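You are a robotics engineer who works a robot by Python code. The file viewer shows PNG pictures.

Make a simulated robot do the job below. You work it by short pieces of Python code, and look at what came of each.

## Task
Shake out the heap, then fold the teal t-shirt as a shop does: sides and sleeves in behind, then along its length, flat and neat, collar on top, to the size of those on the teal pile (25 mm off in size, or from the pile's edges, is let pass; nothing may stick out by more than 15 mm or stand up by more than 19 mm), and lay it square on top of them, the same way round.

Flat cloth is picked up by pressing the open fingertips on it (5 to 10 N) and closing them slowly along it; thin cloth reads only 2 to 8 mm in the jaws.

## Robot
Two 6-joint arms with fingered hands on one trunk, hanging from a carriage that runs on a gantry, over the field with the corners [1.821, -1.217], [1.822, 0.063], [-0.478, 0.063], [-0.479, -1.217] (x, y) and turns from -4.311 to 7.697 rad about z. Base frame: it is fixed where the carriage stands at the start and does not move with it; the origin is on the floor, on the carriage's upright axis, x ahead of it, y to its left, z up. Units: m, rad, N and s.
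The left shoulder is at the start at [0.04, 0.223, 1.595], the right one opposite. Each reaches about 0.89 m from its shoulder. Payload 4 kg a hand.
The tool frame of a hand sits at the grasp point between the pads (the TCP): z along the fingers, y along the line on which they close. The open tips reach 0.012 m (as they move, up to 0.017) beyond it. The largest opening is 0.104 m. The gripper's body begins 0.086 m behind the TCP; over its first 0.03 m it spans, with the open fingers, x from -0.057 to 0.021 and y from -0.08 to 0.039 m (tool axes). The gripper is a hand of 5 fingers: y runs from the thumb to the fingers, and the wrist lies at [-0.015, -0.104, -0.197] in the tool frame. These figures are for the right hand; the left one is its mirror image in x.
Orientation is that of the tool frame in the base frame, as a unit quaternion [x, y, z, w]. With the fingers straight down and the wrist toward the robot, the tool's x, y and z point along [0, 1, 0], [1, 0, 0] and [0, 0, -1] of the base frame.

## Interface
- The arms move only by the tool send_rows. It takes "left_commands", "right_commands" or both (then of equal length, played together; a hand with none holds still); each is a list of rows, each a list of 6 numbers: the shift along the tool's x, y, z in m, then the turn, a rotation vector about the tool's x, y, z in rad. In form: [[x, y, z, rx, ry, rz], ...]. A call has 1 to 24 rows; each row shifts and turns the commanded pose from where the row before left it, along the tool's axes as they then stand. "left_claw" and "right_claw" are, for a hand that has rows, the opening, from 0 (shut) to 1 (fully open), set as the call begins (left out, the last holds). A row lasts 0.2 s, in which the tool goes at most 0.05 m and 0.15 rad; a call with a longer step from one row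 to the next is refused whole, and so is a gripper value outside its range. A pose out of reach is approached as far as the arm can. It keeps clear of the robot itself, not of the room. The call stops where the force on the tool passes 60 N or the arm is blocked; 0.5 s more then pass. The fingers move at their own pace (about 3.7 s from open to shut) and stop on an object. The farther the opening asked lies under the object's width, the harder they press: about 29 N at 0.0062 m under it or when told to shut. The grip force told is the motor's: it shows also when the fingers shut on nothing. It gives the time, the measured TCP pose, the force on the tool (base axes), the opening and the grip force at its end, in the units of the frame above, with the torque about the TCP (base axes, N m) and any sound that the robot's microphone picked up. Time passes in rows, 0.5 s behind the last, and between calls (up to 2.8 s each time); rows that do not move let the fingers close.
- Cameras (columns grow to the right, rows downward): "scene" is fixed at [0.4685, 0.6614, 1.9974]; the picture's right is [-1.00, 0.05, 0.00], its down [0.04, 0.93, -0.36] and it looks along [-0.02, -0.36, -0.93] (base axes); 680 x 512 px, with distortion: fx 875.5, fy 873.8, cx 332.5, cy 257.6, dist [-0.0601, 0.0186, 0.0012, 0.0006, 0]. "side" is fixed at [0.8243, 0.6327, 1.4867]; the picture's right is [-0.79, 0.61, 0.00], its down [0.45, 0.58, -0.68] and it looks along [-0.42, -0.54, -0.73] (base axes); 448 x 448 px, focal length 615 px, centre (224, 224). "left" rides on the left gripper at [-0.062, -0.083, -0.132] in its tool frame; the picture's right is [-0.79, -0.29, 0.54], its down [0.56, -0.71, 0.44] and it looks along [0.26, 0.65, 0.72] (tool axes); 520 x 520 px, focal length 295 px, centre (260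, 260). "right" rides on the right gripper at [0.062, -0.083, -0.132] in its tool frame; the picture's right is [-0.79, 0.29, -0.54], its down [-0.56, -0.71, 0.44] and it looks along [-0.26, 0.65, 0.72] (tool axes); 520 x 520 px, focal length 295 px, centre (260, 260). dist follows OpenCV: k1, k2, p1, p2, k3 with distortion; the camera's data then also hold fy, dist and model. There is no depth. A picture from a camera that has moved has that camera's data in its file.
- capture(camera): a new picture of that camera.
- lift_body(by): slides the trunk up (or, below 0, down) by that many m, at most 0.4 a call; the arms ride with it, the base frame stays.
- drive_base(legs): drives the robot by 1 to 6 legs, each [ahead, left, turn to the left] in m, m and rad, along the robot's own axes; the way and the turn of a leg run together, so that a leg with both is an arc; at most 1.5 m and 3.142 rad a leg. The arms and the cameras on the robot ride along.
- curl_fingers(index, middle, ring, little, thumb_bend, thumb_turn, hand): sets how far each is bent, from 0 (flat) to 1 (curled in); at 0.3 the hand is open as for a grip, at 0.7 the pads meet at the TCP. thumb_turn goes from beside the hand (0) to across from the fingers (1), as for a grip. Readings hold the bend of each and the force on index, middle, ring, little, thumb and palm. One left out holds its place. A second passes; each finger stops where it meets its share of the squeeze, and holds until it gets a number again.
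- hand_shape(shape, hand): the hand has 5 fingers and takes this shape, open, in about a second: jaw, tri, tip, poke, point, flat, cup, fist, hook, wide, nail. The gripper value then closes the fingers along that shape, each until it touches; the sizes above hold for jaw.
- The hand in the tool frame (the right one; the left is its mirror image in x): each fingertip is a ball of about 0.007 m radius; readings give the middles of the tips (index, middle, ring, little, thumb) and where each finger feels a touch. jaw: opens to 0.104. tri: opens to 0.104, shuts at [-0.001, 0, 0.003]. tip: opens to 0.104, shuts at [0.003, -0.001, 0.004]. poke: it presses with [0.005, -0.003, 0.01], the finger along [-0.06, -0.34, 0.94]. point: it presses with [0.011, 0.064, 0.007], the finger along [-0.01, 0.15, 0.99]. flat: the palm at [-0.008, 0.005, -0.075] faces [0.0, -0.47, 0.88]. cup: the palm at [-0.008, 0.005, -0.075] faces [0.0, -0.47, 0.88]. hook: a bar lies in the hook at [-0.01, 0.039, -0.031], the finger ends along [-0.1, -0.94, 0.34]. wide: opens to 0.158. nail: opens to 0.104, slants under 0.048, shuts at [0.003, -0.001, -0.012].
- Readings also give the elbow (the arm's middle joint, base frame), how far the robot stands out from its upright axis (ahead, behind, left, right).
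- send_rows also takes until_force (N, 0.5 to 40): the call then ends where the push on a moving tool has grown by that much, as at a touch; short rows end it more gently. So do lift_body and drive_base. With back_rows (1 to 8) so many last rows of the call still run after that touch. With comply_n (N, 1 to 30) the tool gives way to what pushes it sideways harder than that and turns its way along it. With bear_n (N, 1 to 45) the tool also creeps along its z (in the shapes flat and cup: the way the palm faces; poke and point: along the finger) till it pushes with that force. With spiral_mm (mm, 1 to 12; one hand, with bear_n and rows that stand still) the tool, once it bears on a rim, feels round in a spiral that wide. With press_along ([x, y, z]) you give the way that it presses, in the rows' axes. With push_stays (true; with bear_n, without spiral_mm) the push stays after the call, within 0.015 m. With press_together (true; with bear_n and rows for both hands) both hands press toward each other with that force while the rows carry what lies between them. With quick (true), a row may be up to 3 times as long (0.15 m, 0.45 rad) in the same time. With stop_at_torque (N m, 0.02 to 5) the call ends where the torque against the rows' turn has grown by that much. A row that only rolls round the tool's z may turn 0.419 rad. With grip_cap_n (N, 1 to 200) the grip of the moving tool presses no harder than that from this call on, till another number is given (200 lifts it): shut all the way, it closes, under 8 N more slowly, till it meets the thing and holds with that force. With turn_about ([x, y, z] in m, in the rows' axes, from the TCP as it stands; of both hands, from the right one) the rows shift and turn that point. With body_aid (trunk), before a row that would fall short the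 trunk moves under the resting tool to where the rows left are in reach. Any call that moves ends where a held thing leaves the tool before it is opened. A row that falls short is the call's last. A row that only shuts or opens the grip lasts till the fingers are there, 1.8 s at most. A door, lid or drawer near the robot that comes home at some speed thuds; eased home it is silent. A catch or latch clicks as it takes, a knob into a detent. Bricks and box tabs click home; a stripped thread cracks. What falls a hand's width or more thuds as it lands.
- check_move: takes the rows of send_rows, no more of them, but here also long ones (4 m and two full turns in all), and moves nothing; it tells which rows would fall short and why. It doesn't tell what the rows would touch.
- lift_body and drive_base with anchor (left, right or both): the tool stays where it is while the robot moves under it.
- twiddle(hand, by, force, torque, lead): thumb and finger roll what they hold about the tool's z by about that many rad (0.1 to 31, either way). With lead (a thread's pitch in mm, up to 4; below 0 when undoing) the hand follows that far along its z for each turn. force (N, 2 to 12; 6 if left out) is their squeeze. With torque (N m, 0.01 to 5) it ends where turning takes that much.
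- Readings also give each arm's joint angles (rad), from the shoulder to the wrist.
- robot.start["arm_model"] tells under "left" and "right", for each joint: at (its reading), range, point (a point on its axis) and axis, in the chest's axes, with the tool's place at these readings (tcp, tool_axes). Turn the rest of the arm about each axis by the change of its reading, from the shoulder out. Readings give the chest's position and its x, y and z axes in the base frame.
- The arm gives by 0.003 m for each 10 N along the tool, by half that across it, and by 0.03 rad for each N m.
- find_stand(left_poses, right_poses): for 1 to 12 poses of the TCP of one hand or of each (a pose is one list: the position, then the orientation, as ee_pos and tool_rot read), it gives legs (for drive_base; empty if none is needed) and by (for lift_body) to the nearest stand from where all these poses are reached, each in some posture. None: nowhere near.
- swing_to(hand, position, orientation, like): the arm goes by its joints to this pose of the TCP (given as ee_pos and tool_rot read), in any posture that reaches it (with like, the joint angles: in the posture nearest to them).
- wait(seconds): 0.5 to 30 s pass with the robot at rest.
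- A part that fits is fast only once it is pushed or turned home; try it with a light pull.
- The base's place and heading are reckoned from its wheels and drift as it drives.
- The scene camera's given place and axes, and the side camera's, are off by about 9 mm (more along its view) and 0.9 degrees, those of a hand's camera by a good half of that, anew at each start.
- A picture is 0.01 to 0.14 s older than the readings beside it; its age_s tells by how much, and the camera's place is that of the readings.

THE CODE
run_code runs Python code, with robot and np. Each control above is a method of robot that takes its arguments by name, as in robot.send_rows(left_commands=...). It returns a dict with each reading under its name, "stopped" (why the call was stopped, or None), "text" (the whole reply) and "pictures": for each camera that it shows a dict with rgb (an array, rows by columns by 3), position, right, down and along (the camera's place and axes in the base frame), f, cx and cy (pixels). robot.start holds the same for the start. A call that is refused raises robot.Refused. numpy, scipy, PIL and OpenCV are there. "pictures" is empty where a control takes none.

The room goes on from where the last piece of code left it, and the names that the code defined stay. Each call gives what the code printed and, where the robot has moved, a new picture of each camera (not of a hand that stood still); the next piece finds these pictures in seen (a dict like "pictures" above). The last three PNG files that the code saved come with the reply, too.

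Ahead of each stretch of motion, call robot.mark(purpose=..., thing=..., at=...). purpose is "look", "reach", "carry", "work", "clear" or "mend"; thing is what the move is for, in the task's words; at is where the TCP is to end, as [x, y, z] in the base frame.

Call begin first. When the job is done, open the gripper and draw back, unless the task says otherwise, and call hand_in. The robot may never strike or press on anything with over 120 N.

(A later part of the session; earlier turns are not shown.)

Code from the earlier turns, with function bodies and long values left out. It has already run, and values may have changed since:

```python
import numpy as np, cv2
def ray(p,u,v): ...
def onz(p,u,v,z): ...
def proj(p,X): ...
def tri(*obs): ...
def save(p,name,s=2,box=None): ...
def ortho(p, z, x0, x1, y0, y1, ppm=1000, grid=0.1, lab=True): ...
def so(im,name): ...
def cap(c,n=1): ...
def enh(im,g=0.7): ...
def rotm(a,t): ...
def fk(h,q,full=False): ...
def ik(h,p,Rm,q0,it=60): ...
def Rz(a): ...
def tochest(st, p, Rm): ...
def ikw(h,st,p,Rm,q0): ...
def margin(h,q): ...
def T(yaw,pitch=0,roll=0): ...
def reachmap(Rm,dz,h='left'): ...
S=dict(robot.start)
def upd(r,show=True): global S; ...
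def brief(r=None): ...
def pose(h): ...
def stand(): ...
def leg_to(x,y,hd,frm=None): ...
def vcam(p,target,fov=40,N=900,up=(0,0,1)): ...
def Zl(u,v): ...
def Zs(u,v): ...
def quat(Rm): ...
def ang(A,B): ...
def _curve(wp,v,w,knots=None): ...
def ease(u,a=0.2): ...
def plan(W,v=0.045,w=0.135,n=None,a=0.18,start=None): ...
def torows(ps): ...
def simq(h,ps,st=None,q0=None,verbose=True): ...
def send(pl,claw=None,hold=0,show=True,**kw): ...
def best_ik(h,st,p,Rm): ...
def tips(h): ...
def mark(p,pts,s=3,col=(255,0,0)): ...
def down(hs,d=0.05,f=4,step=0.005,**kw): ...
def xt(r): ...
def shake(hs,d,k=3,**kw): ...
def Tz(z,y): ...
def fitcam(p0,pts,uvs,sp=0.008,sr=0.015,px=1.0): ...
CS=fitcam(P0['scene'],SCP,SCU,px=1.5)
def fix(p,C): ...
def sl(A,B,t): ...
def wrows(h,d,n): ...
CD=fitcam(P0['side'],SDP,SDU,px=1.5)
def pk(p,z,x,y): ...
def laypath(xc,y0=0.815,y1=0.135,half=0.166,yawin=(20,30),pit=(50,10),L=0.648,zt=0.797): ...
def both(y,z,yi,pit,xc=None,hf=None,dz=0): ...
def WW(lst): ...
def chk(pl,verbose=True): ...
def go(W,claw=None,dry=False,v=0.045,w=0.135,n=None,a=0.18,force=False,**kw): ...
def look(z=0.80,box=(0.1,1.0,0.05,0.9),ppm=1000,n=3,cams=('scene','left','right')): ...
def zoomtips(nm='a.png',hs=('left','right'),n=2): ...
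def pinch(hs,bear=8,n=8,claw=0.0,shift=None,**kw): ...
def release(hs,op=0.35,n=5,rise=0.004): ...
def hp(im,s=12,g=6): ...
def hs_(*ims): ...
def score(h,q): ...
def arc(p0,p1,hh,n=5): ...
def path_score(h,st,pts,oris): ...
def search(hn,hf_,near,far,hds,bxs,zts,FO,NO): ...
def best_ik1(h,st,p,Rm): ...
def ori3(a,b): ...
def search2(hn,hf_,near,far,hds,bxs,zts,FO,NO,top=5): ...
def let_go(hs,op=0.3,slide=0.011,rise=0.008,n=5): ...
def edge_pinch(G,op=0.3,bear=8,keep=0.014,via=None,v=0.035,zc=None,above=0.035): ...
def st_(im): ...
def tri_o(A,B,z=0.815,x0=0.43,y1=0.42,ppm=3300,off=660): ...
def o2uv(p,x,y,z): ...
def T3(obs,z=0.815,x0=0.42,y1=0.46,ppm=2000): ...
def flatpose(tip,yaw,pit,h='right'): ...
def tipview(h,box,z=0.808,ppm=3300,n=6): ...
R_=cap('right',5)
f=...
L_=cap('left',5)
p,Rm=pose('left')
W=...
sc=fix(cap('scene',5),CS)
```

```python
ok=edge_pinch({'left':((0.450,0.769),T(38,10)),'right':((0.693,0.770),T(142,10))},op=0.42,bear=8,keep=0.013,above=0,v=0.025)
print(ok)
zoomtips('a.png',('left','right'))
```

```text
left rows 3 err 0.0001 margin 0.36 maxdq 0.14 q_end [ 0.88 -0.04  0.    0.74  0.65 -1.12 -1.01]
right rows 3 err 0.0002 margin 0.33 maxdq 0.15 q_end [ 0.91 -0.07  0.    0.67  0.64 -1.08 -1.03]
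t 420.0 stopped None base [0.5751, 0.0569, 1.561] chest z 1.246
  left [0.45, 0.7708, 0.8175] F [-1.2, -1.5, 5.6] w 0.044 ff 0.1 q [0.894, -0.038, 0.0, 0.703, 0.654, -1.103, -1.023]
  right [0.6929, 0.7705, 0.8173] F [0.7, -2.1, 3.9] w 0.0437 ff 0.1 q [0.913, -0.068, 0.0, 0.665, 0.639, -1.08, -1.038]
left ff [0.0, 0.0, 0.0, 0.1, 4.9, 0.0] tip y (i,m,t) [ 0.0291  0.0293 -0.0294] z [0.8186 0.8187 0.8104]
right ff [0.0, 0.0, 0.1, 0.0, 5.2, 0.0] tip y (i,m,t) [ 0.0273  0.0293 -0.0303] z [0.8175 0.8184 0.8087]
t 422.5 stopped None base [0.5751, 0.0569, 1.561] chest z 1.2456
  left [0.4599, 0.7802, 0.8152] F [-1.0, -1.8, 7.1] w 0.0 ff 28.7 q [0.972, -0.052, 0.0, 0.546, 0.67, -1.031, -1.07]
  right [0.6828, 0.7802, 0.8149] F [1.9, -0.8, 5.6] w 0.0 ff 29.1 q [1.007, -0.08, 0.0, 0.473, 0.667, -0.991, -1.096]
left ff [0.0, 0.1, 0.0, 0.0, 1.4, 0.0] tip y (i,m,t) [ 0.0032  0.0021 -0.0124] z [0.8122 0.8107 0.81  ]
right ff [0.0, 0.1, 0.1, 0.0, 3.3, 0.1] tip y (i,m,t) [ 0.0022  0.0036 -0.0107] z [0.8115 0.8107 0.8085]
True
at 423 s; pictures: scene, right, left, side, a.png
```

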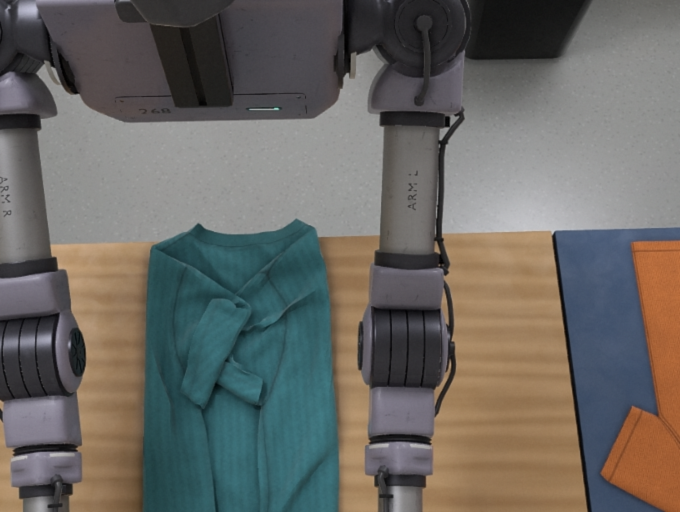

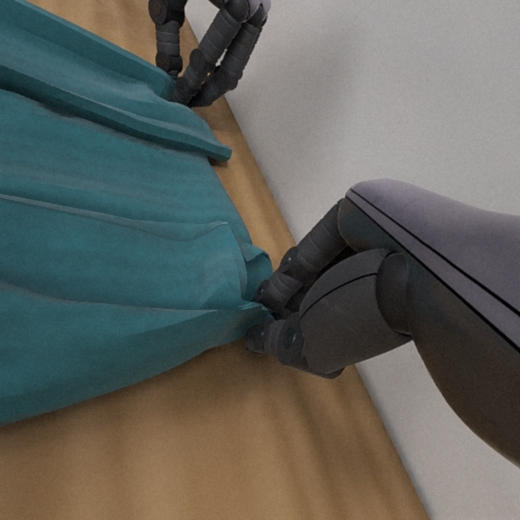

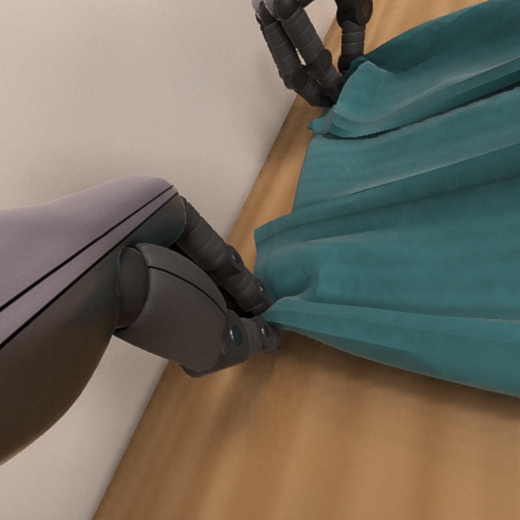

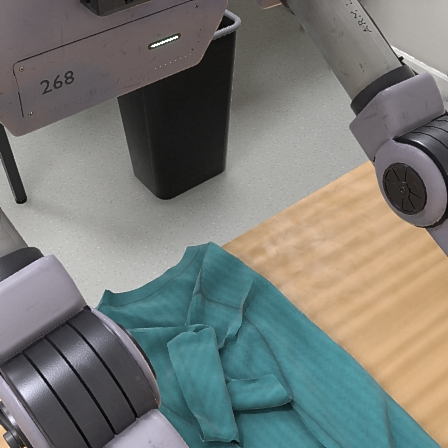

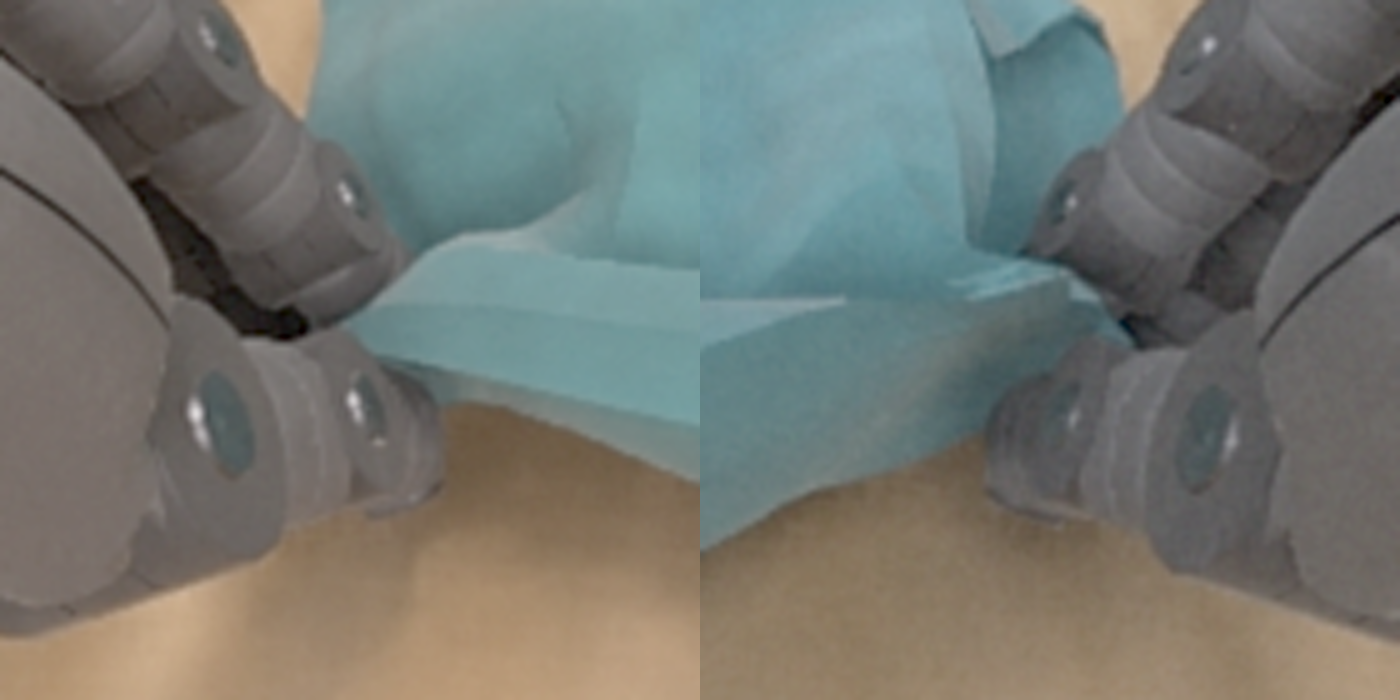

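```python
robot.mark(purpose='work',thing='fold the teal t-shirt along its length',at=[0.462,0.175,0.84])
W={'left':[(np.array([0.455,0.757,0.86]),T(40,17)),(np.array([0.454,0.69,0.935]),T(44,28)),(np.array([0.455,0.61,1.005]),T(47,38))],
   'right':[(np.array([0.690,0.757,0.86]),T(140,17)),(np.array([0.694,0.69,0.935]),T(136,28)),(np.array([0.696,0.61,1.005]),T(133,38))]}
go(W,v=0.025,a=0.2)
for h in ('left','right'):
    f=np.array(S[h+'_fingertips']);print(h,f[[0,1,4],1])
R_=cap('right',6);L_=cap('left',6)
so(np.hstack([cv2.resize(enh(L_['rgb'][60:520,200:520],0.65),None,fx=2,fy=2,interpolation=cv2.INTER_CUBIC),cv2.resize(enh(R_['rgb'][60:520,0:320],0.65),None,fx=2,fy=2,interpolation=cv2.INTER_CUBIC)]),'a.png')
```

```text
left rows 13 err 0.0001 margin 0.34 maxdq 0.21 q_end [ 0.23  0.03  0.    2.17  0.77 -1.26 -0.49]
right rows 13 err 0.0002 margin 0.32 maxdq 0.23 q_end [ 0.24 -0.01  0.    2.15  0.76 -1.29 -0.51]
  >> ["left joints allow a turn about the tool's z of: [1.396, -0.349]", "right joints allow a turn about the tool's z of: [0.349, -1.396]"]
t 426.0 stopped None base [0.5751, 0.0569, 1.561] chest z 1.2457
  left [0.4553, 0.6076, 1.0023] F [-0.2, 0.4, -0.2] w 0.0 ff 28.9 q [0.225, 0.021, 0.0, 2.169, 0.768, -1.267, -0.496]
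  right [0.6957, 0.6075, 1.001] F [0.7, -0.3, -1.9] w 0.0 ff 28.5 q [0.234, -0.007, 0.0, 2.155, 0.759, -1.281, -0.515]
left [ 0.0037  0.0021 -0.0107]
right [ 0.0022  0.0038 -0.0081]
at 427 s; pictures: scene, right, left, side, a.png
```

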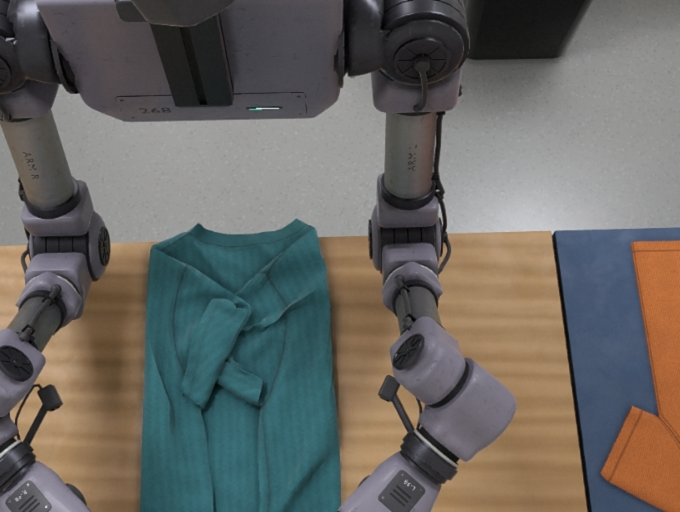

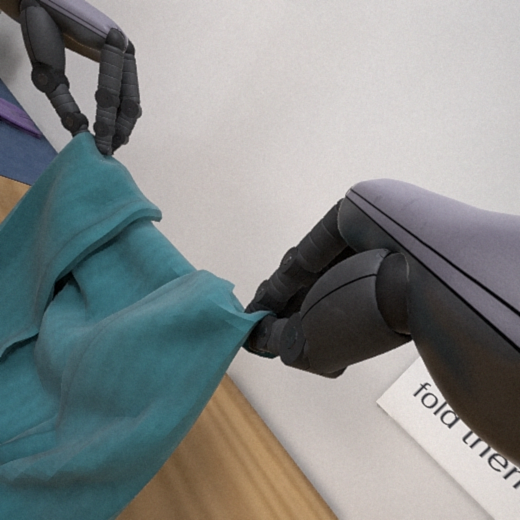

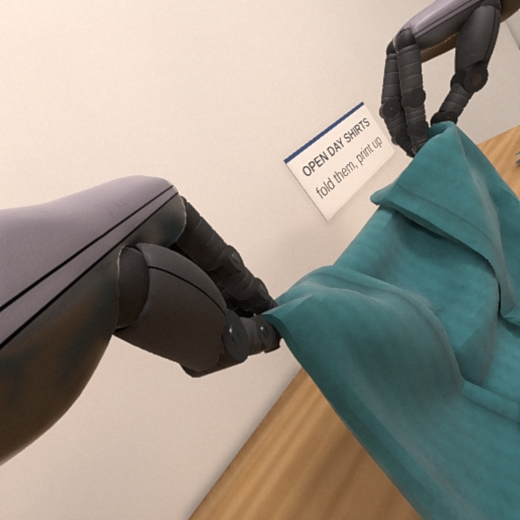

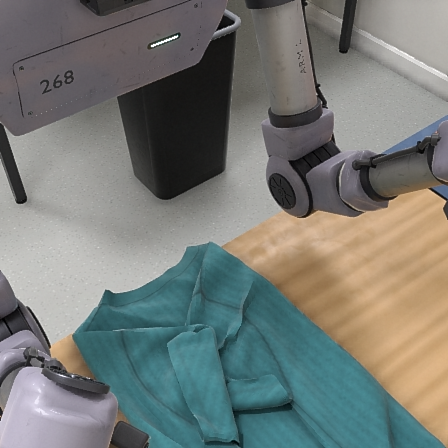

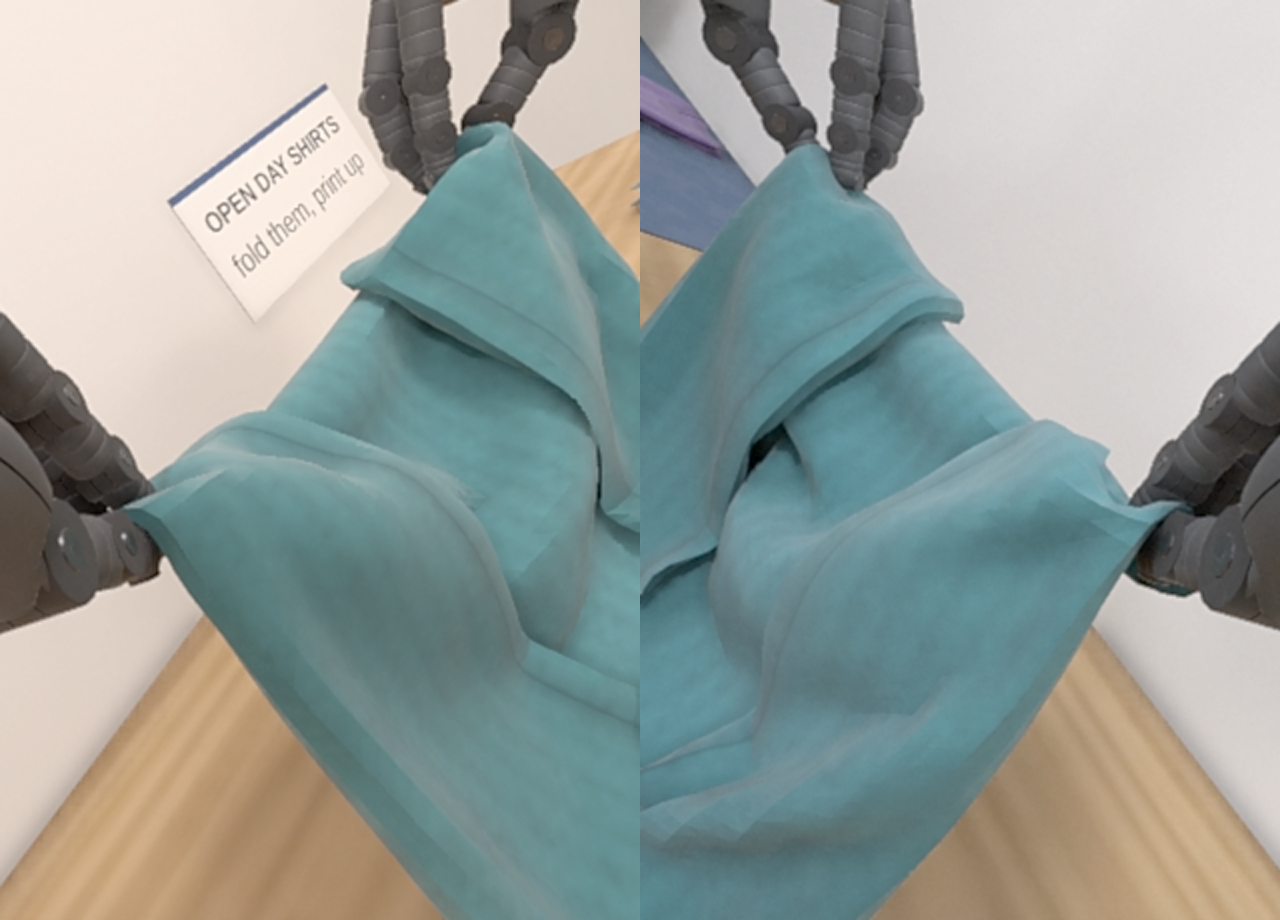

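```python
W={'left':[(np.array([0.446,0.60,1.008]),T(47,40))],'right':[(np.array([0.704,0.60,1.008]),T(133,40))]}
go(W,v=0.006,a=0.2)
for h in ('left','right'):
    f=np.array(S[h+'_fingertips']);print(h,f[[0,1,4],1])
R_=cap('right',6);L_=cap('left',6)
so(np.hstack([cv2.resize(enh(L_['rgb'][60:520,200:520],0.65),None,fx=2,fy=2,interpolation=cv2.INTER_CUBIC),cv2.resize(enh(R_['rgb'][60:520,0:320],0.65),None,fx=2,fy=2,interpolation=cv2.INTER_CUBIC)]),'a.png')
```

```text
left rows 3 err 0.0002 margin 0.31 maxdq 0.03 q_end [ 0.19  0.09  0.    2.21  0.83 -1.2  -0.47]
right rows 3 err 0.0002 margin 0.32 maxdq 0.03 q_end [ 0.2   0.05  0.    2.19  0.82 -1.23 -0.5 ]
  >> ["left joints allow a turn about the tool's z of: [1.396, -0.349]", "right joints allow a turn about the tool's z of: [0.349, -1.396]"]
t 427.8 stopped None base [0.5751, 0.0569, 1.561] chest z 1.2457
  left [0.4459, 0.5997, 1.0076] F [0.2, 0.1, 0.2] w 0.0 ff 29.0 q [0.187, 0.091, 0.0, 2.203, 0.834, -1.201, -0.471]
  right [0.7042, 0.5996, 1.0076] F [0.4, -0.4, -1.9] w 0.0 ff 28.9 q [0.202, 0.056, 0.0, 2.192, 0.822, -1.227, -0.49]
left [ 0.0025  0.0021 -0.0107]
right [ 0.0022  0.0038 -0.0081]
at 428 s; pictures: scene, right, left, side, a.png
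```

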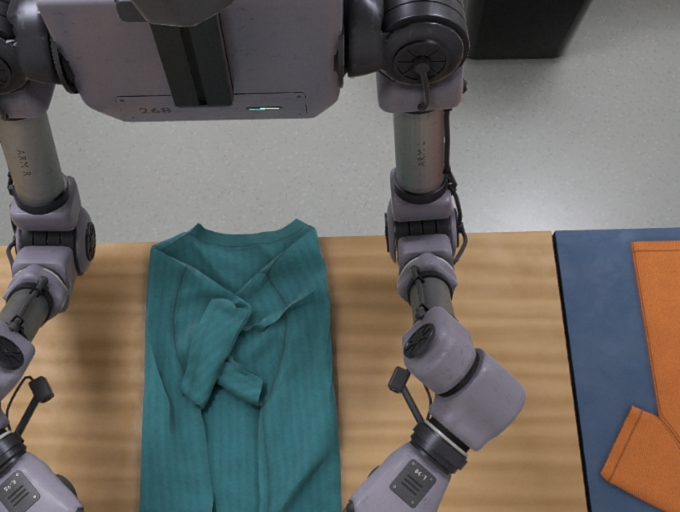

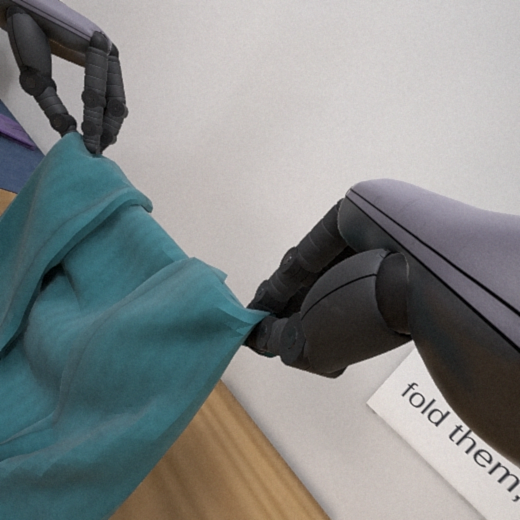

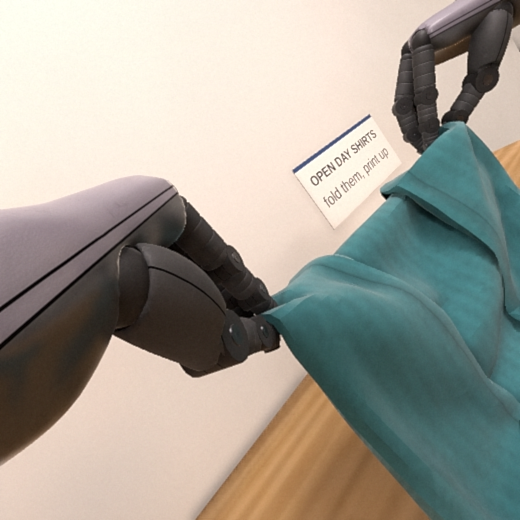

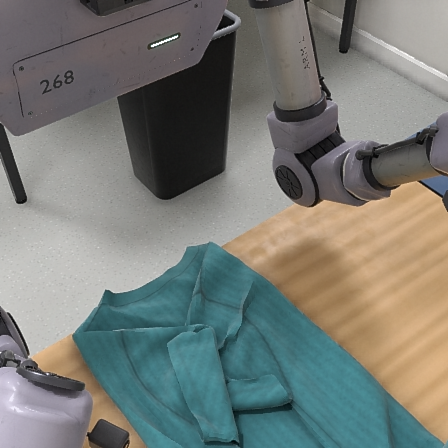

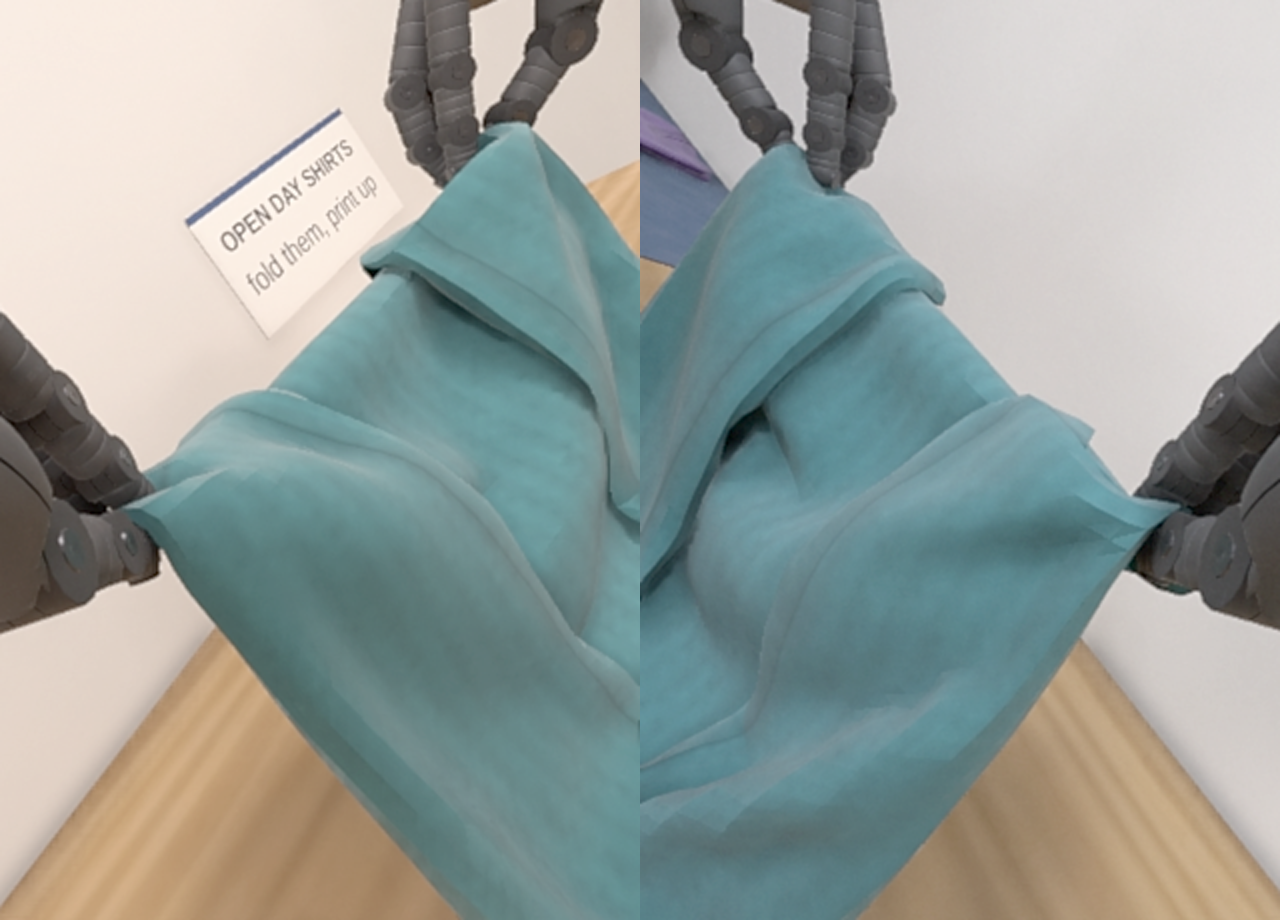

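```python
upd(robot.drive_base(legs=[leg_to(0.578,-0.170,np.radians(90))]))
for h in ('left','right'):
    f=np.array(S[h+'_fingertips']);print(h,f[[0,1,4],1])
sc=fix(cap('scene',5),CS)
so(enh(ortho(sc,0.82,0.38,0.82,0.08,0.56,1800,grid=0.05),0.7),'c.png')
```

```text
t 430.1 stopped None base [0.5798, -0.1736, 1.569] chest z 1.2456
  left [0.4468, 0.369, 1.0075] F [0.4, 0.3, 0.0] w 0.0 ff 29.6 q [0.188, 0.089, 0.0, 2.203, 0.833, -1.201, -0.473]
  right [0.7046, 0.3703, 1.0079] F [0.4, -0.3, -2.0] w 0.0 ff 29.4 q [0.204, 0.054, 0.0, 2.19, 0.82, -1.229, -0.49]
left [ 0.0025  0.0021 -0.0107]
right [ 0.0022  0.0038 -0.0081]
at 430 s; pictures: scene, right, left, side, c.png
```

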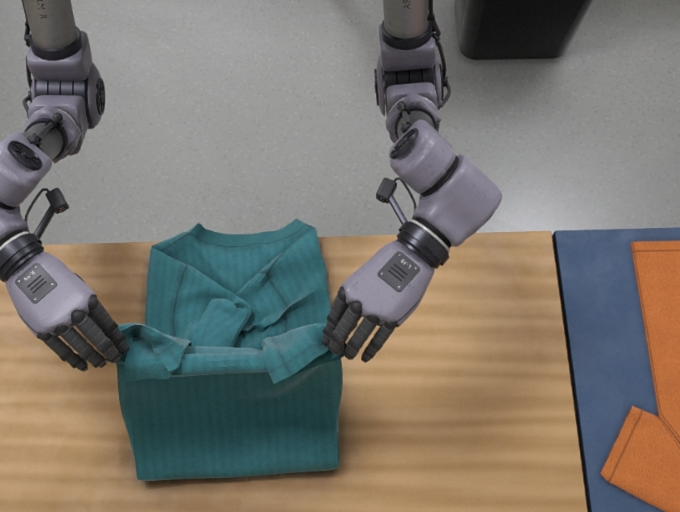

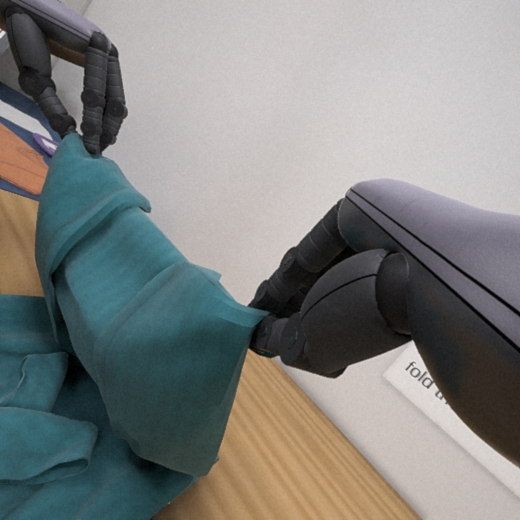

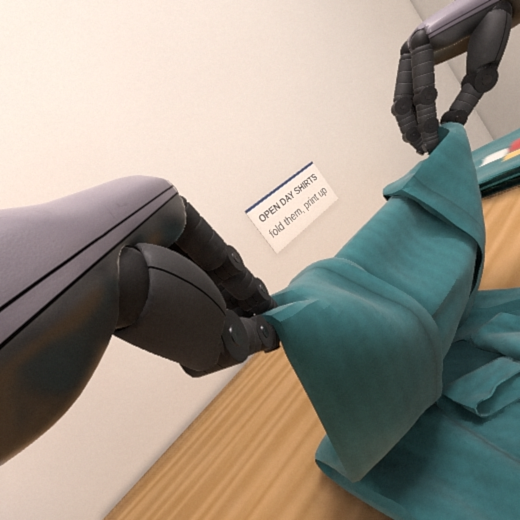

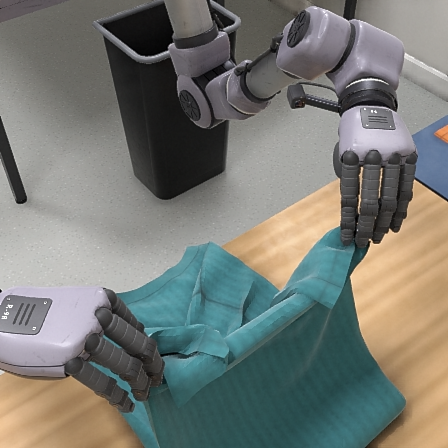

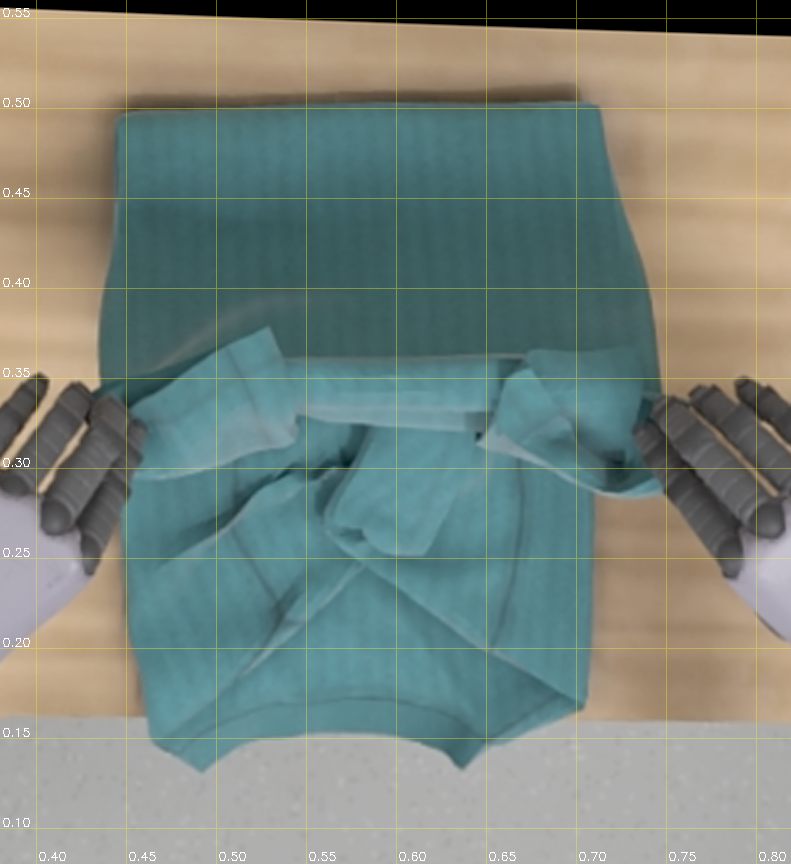

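```python
W={'left':[(np.array([0.448,0.29,0.945]),T(47,45)),(np.array([0.451,0.215,0.878]),T(47,48)),(np.array([0.454,0.180,0.842]),T(47,50))],
   'right':[(np.array([0.704,0.29,0.945]),T(133,45)),(np.array([0.703,0.217,0.878]),T(133,48)),(np.array([0.702,0.184,0.842]),T(133,50))]}
go(W,v=0.025,a=0.2)
for h in ('left','right'):
    f=np.array(S[h+'_fingertips']);print(h,f[[0,1,4],1])
sc=fix(cap('scene',5),CS);sd=fix(cap('side',5),CD)
so(np.hstack([enh(ortho(c,0.825,0.38,0.78,0.08,0.54,1700,grid=0.05),0.7) for c in (sc,sd)]),'c.png')
```

```text
left rows 12 err 0.0001 margin 0.18 maxdq 0.15 q_end [-0.56  0.28  0.    2.25  1.57 -0.59 -1.32]
right rows 12 err 0.0001 margin 0.18 maxdq 0.14 q_end [-0.55  0.27  0.    2.24  1.56 -0.61 -1.31]
  >> ["left joints allow a turn about the tool's z of: [1.92, -0.524]", "right joints allow a turn about the tool's z of: [0.524, -1.92]"]
t 434.0 stopped None base [0.5798, -0.1741, 1.569] chest z 1.2457
  left [0.4536, 0.1807, 0.8425] F [0.0, 0.4, 0.5] w 0.0 ff 28.9 q [-0.567, 0.279, 0.0, 2.253, 1.562, -0.588, -1.314]
  right [0.7007, 0.1842, 0.8429] F [1.1, -0.2, -1.4] w 0.0 ff 28.7 q [-0.545, 0.258, 0.0, 2.246, 1.532, -0.621, -1.293]
left [ 0.0041  0.0021 -0.0107]
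right [ 0.0022  0.0038 -0.0084]
at 434 s; pictures: scene, right, left, side, c.png
```

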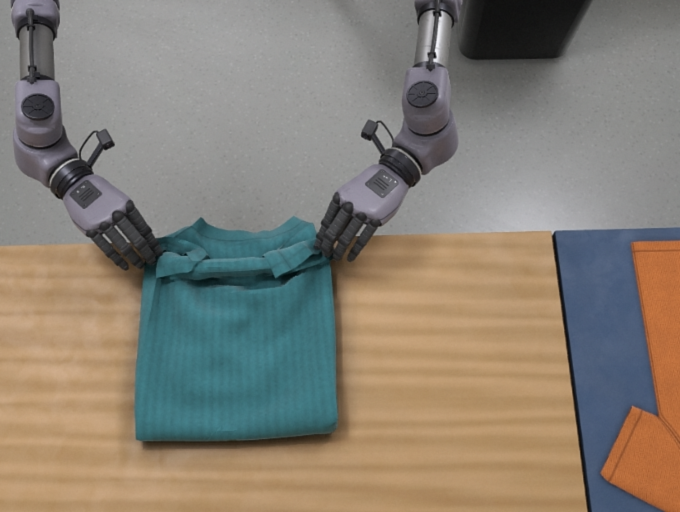

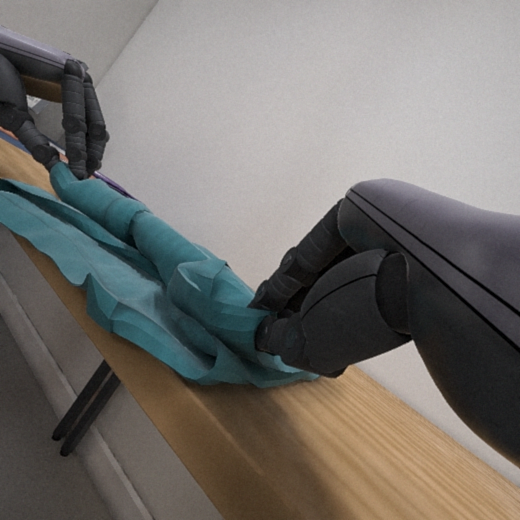

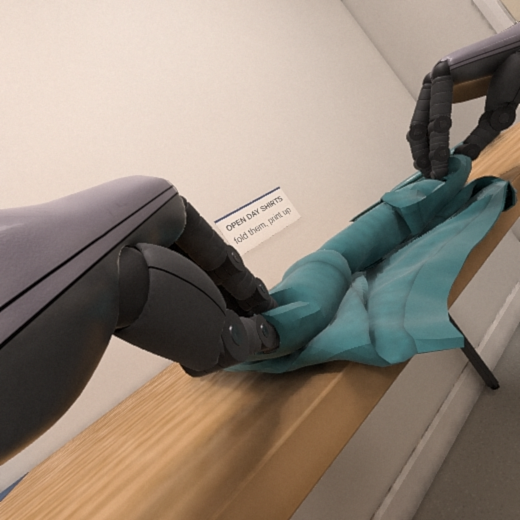

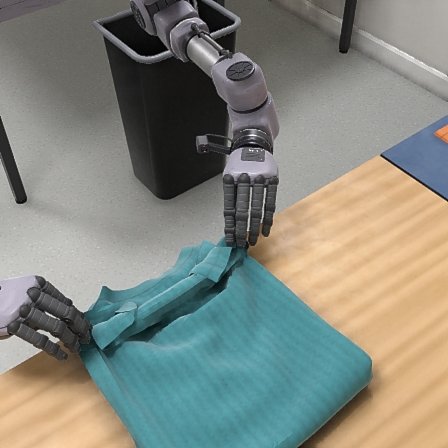

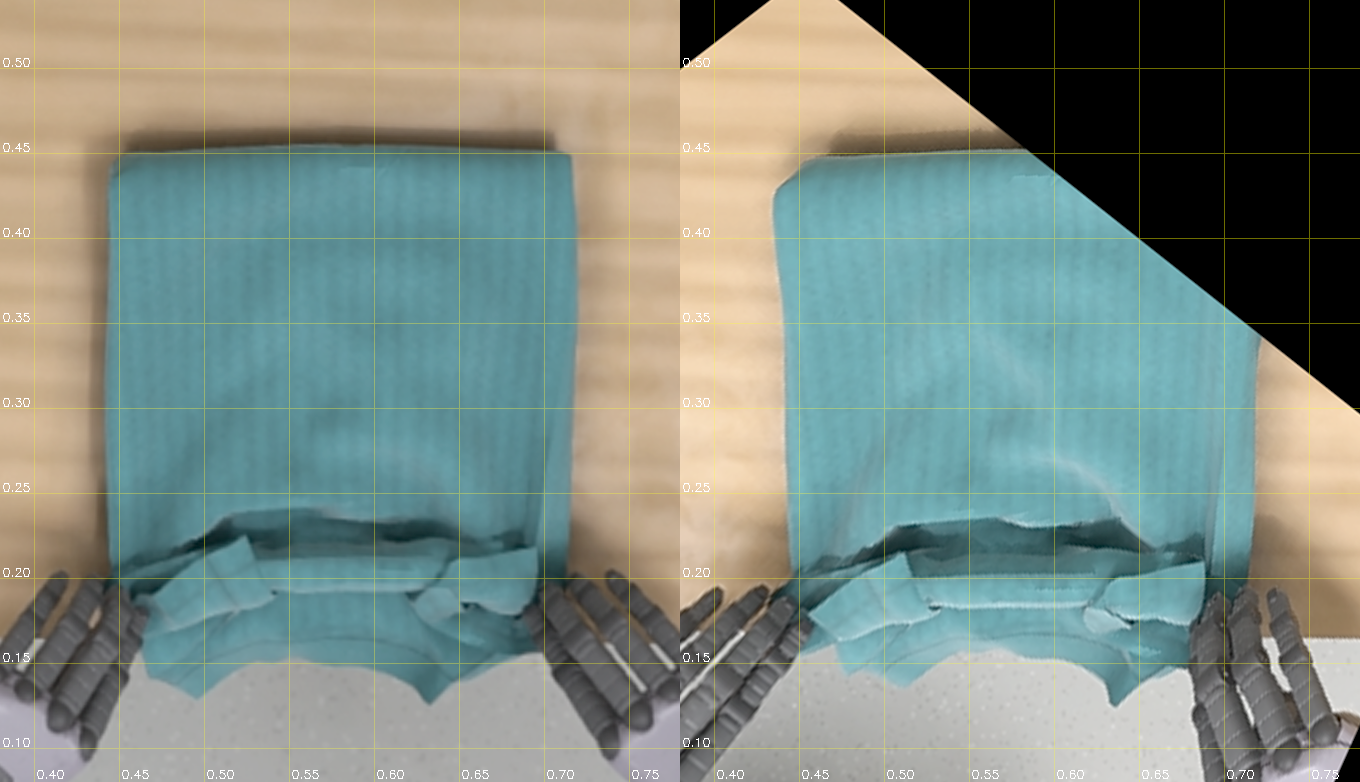

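```python
robot.mark(purpose='mend',thing='length fold of the teal t-shirt, 2 cm short',at=[0.452,0.217,0.845])
W={'left':[(np.array([0.450,0.27,0.935]),T(47,48)),(np.array([0.448,0.40,1.03]),T(47,45))],
   'right':[(np.array([0.703,0.27,0.935]),T(133,48)),(np.array([0.704,0.40,1.03]),T(133,45))]}
go(W,v=0.035,a=0.25,show=False)
sc=fix(cap('scene',3),CS);A=enh(ortho(sc,0.825,0.38,0.78,0.08,0.54,1700,grid=0.05),0.7)
W={'left':[(np.array([0.448,0.32,0.955]),T(47,46)),(np.array([0.451,0.25,0.885]),T(47,48)),(np.array([0.453,0.216,0.846]),T(47,50))],
   'right':[(np.array([0.704,0.32,0.955]),T(133,46)),(np.array([0.704,0.252,0.885]),T(133,48)),(np.array([0.703,0.220,0.846]),T(133,50))]}
go(W,v=0.025,a=0.2)
sc=fix(cap('scene',5),CS);sd=fix(cap('side',5),CD)
so(np.hstack([A,enh(ortho(sc,0.825,0.38,0.78,0.08,0.54,1700,grid=0.05),0.7)]),'c.png')
```

```text
left rows 11 err 0.0001 margin 0.17 maxdq 0.16 q_end [ 0.26  0.1   0.    2.12  0.9  -1.12 -0.5 ]
right rows 11 err 0.0002 margin 0.17 maxdq 0.15 q_end [ 0.27  0.08  0.    2.12  0.88 -1.13 -0.51]
left rows 13 err 0.0002 margin 0.24 maxdq 0.12 q_end [-0.46  0.24  0.    2.2   1.48 -0.64 -1.23]
right rows 13 err 0.0002 margin 0.24 maxdq 0.12 q_end [-0.44  0.23  0.    2.19  1.47 -0.65 -1.22]
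  >> ["left joints allow a turn about the tool's z of: [1.92, -0.524]", "right joints allow a turn about the tool's z of: [0.524, -1.92]"]
t 440.6 stopped None base [0.5798, -0.1741, 1.569] chest z 1.2457
  left [0.4532, 0.2156, 0.8459] F [-0.2, 0.3, 0.6] w 0.0 ff 28.5 q [-0.463, 0.234, 0.0, 2.21, 1.45, -0.637, -1.208]
  right [0.7033, 0.2188, 0.8465] F [1.0, -0.6, -1.6] w 0.0 ff 29.5 q [-0.442, 0.229, 0.0, 2.197, 1.456, -0.656, -1.201]
at 441 s; pictures: scene, right, left, side, c.png
```

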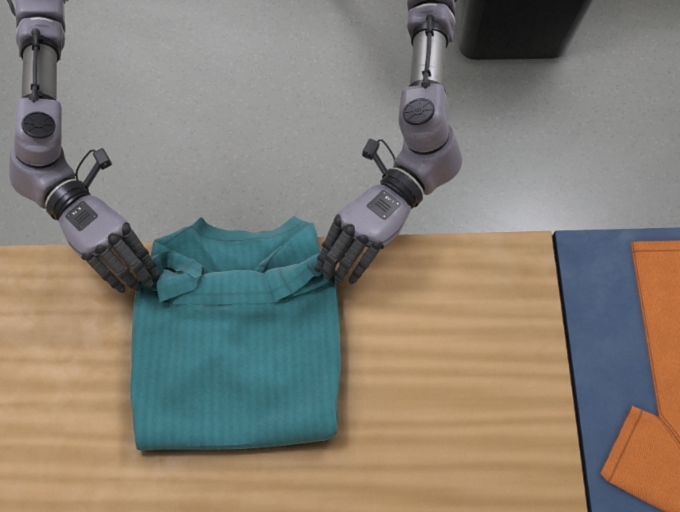

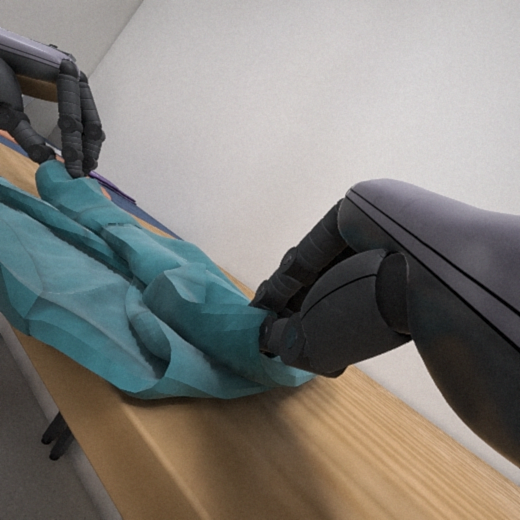

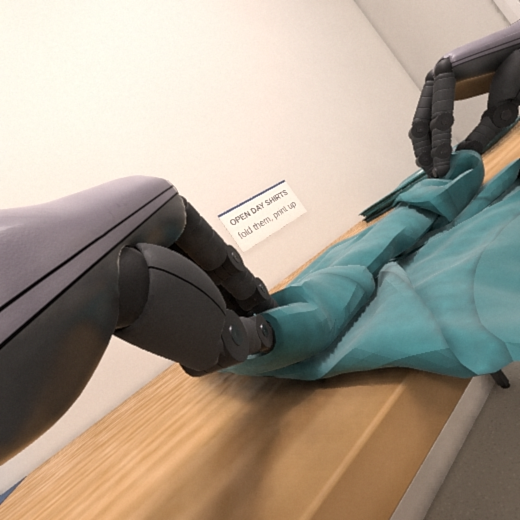

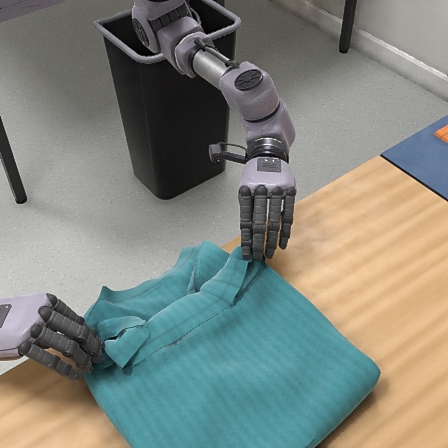

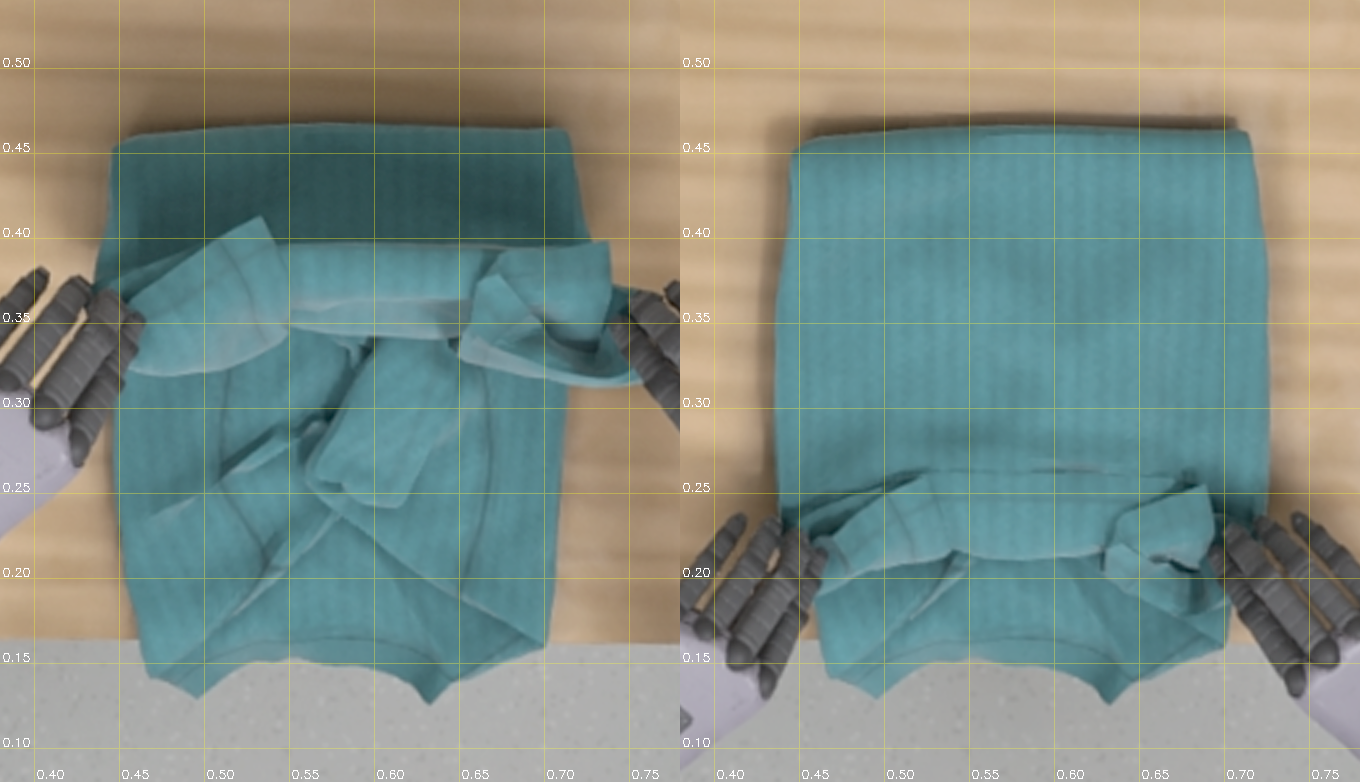

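```python
robot.mark(purpose='clear',thing='hem corners of the teal t-shirt',at=[0.42,0.17,0.90])
a={}
for h,sg in (('left',1),('right',-1)):
    a[h+'_commands']=wrows(h,np.array([0,-0.004,-0.004]),1)+wrows(h,np.array([-sg*0.006,-0.008,0.003]),3)+wrows(h,np.array([-sg*0.022,-0.024,0.004]),3);a[h+'_claw']=0.3
upd(robot.send_rows(**a),False)
W={'left':[(np.array([0.405,0.185,0.89]),T(50,42))],'right':[(np.array([0.751,0.185,0.89]),T(130,42))]}
go(W,v=0.03,a=0.25)
sc=fix(cap('scene',8),CS);sd=fix(cap('side',8),CD);R_=cap('right',6);L_=cap('left',6)
so(np.hstack([st_(ortho(c,0.83,0.41,0.75,0.10,0.50,2000,grid=0.05)) for c in (sc,sd)]),'c.png')
so(np.hstack([cv2.resize(enh(L_['rgb'][130:480,220:520],0.65),None,fx=2.3,fy=2.3,interpolation=cv2.INTER_CUBIC),cv2.resize(enh(R_['rgb'][130:480,0:300],0.65),None,fx=2.3,fy=2.3,interpolation=cv2.INTER_CUBIC)]),'a.png')
```

```text
left rows 2 err 0.0001 margin 0.07 maxdq 0.34 q_end [-0.6   0.45  0.    2.44  1.11 -0.52 -0.73]
right rows 2 err 0.0001 margin 0.07 maxdq 0.33 q_end [-0.6   0.45  0.    2.44  1.11 -0.53 -0.74]
  >> ["left joints allow a turn about the tool's z of: [1.92, -0.698]", "right joints allow a turn about the tool's z of: [0.698, -1.92]"]
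t 443.6 stopped None base [0.5798, -0.1741, 1.569] chest z 1.2456
  left [0.4046, 0.1843, 0.89] F [-0.6, 0.3, 0.3] w 0.0322 ff 0.1 q [-0.607, 0.468, 0.0, 2.44, 1.124, -0.51, -0.731]
  right [0.7504, 0.1854, 0.8904] F [0.7, -0.1, -2.3] w 0.0323 ff 0.1 q [-0.592, 0.45, 0.0, 2.436, 1.127, -0.538, -0.749]
at 444 s; pictures: scene, right, left, side, c.png, a.png
```

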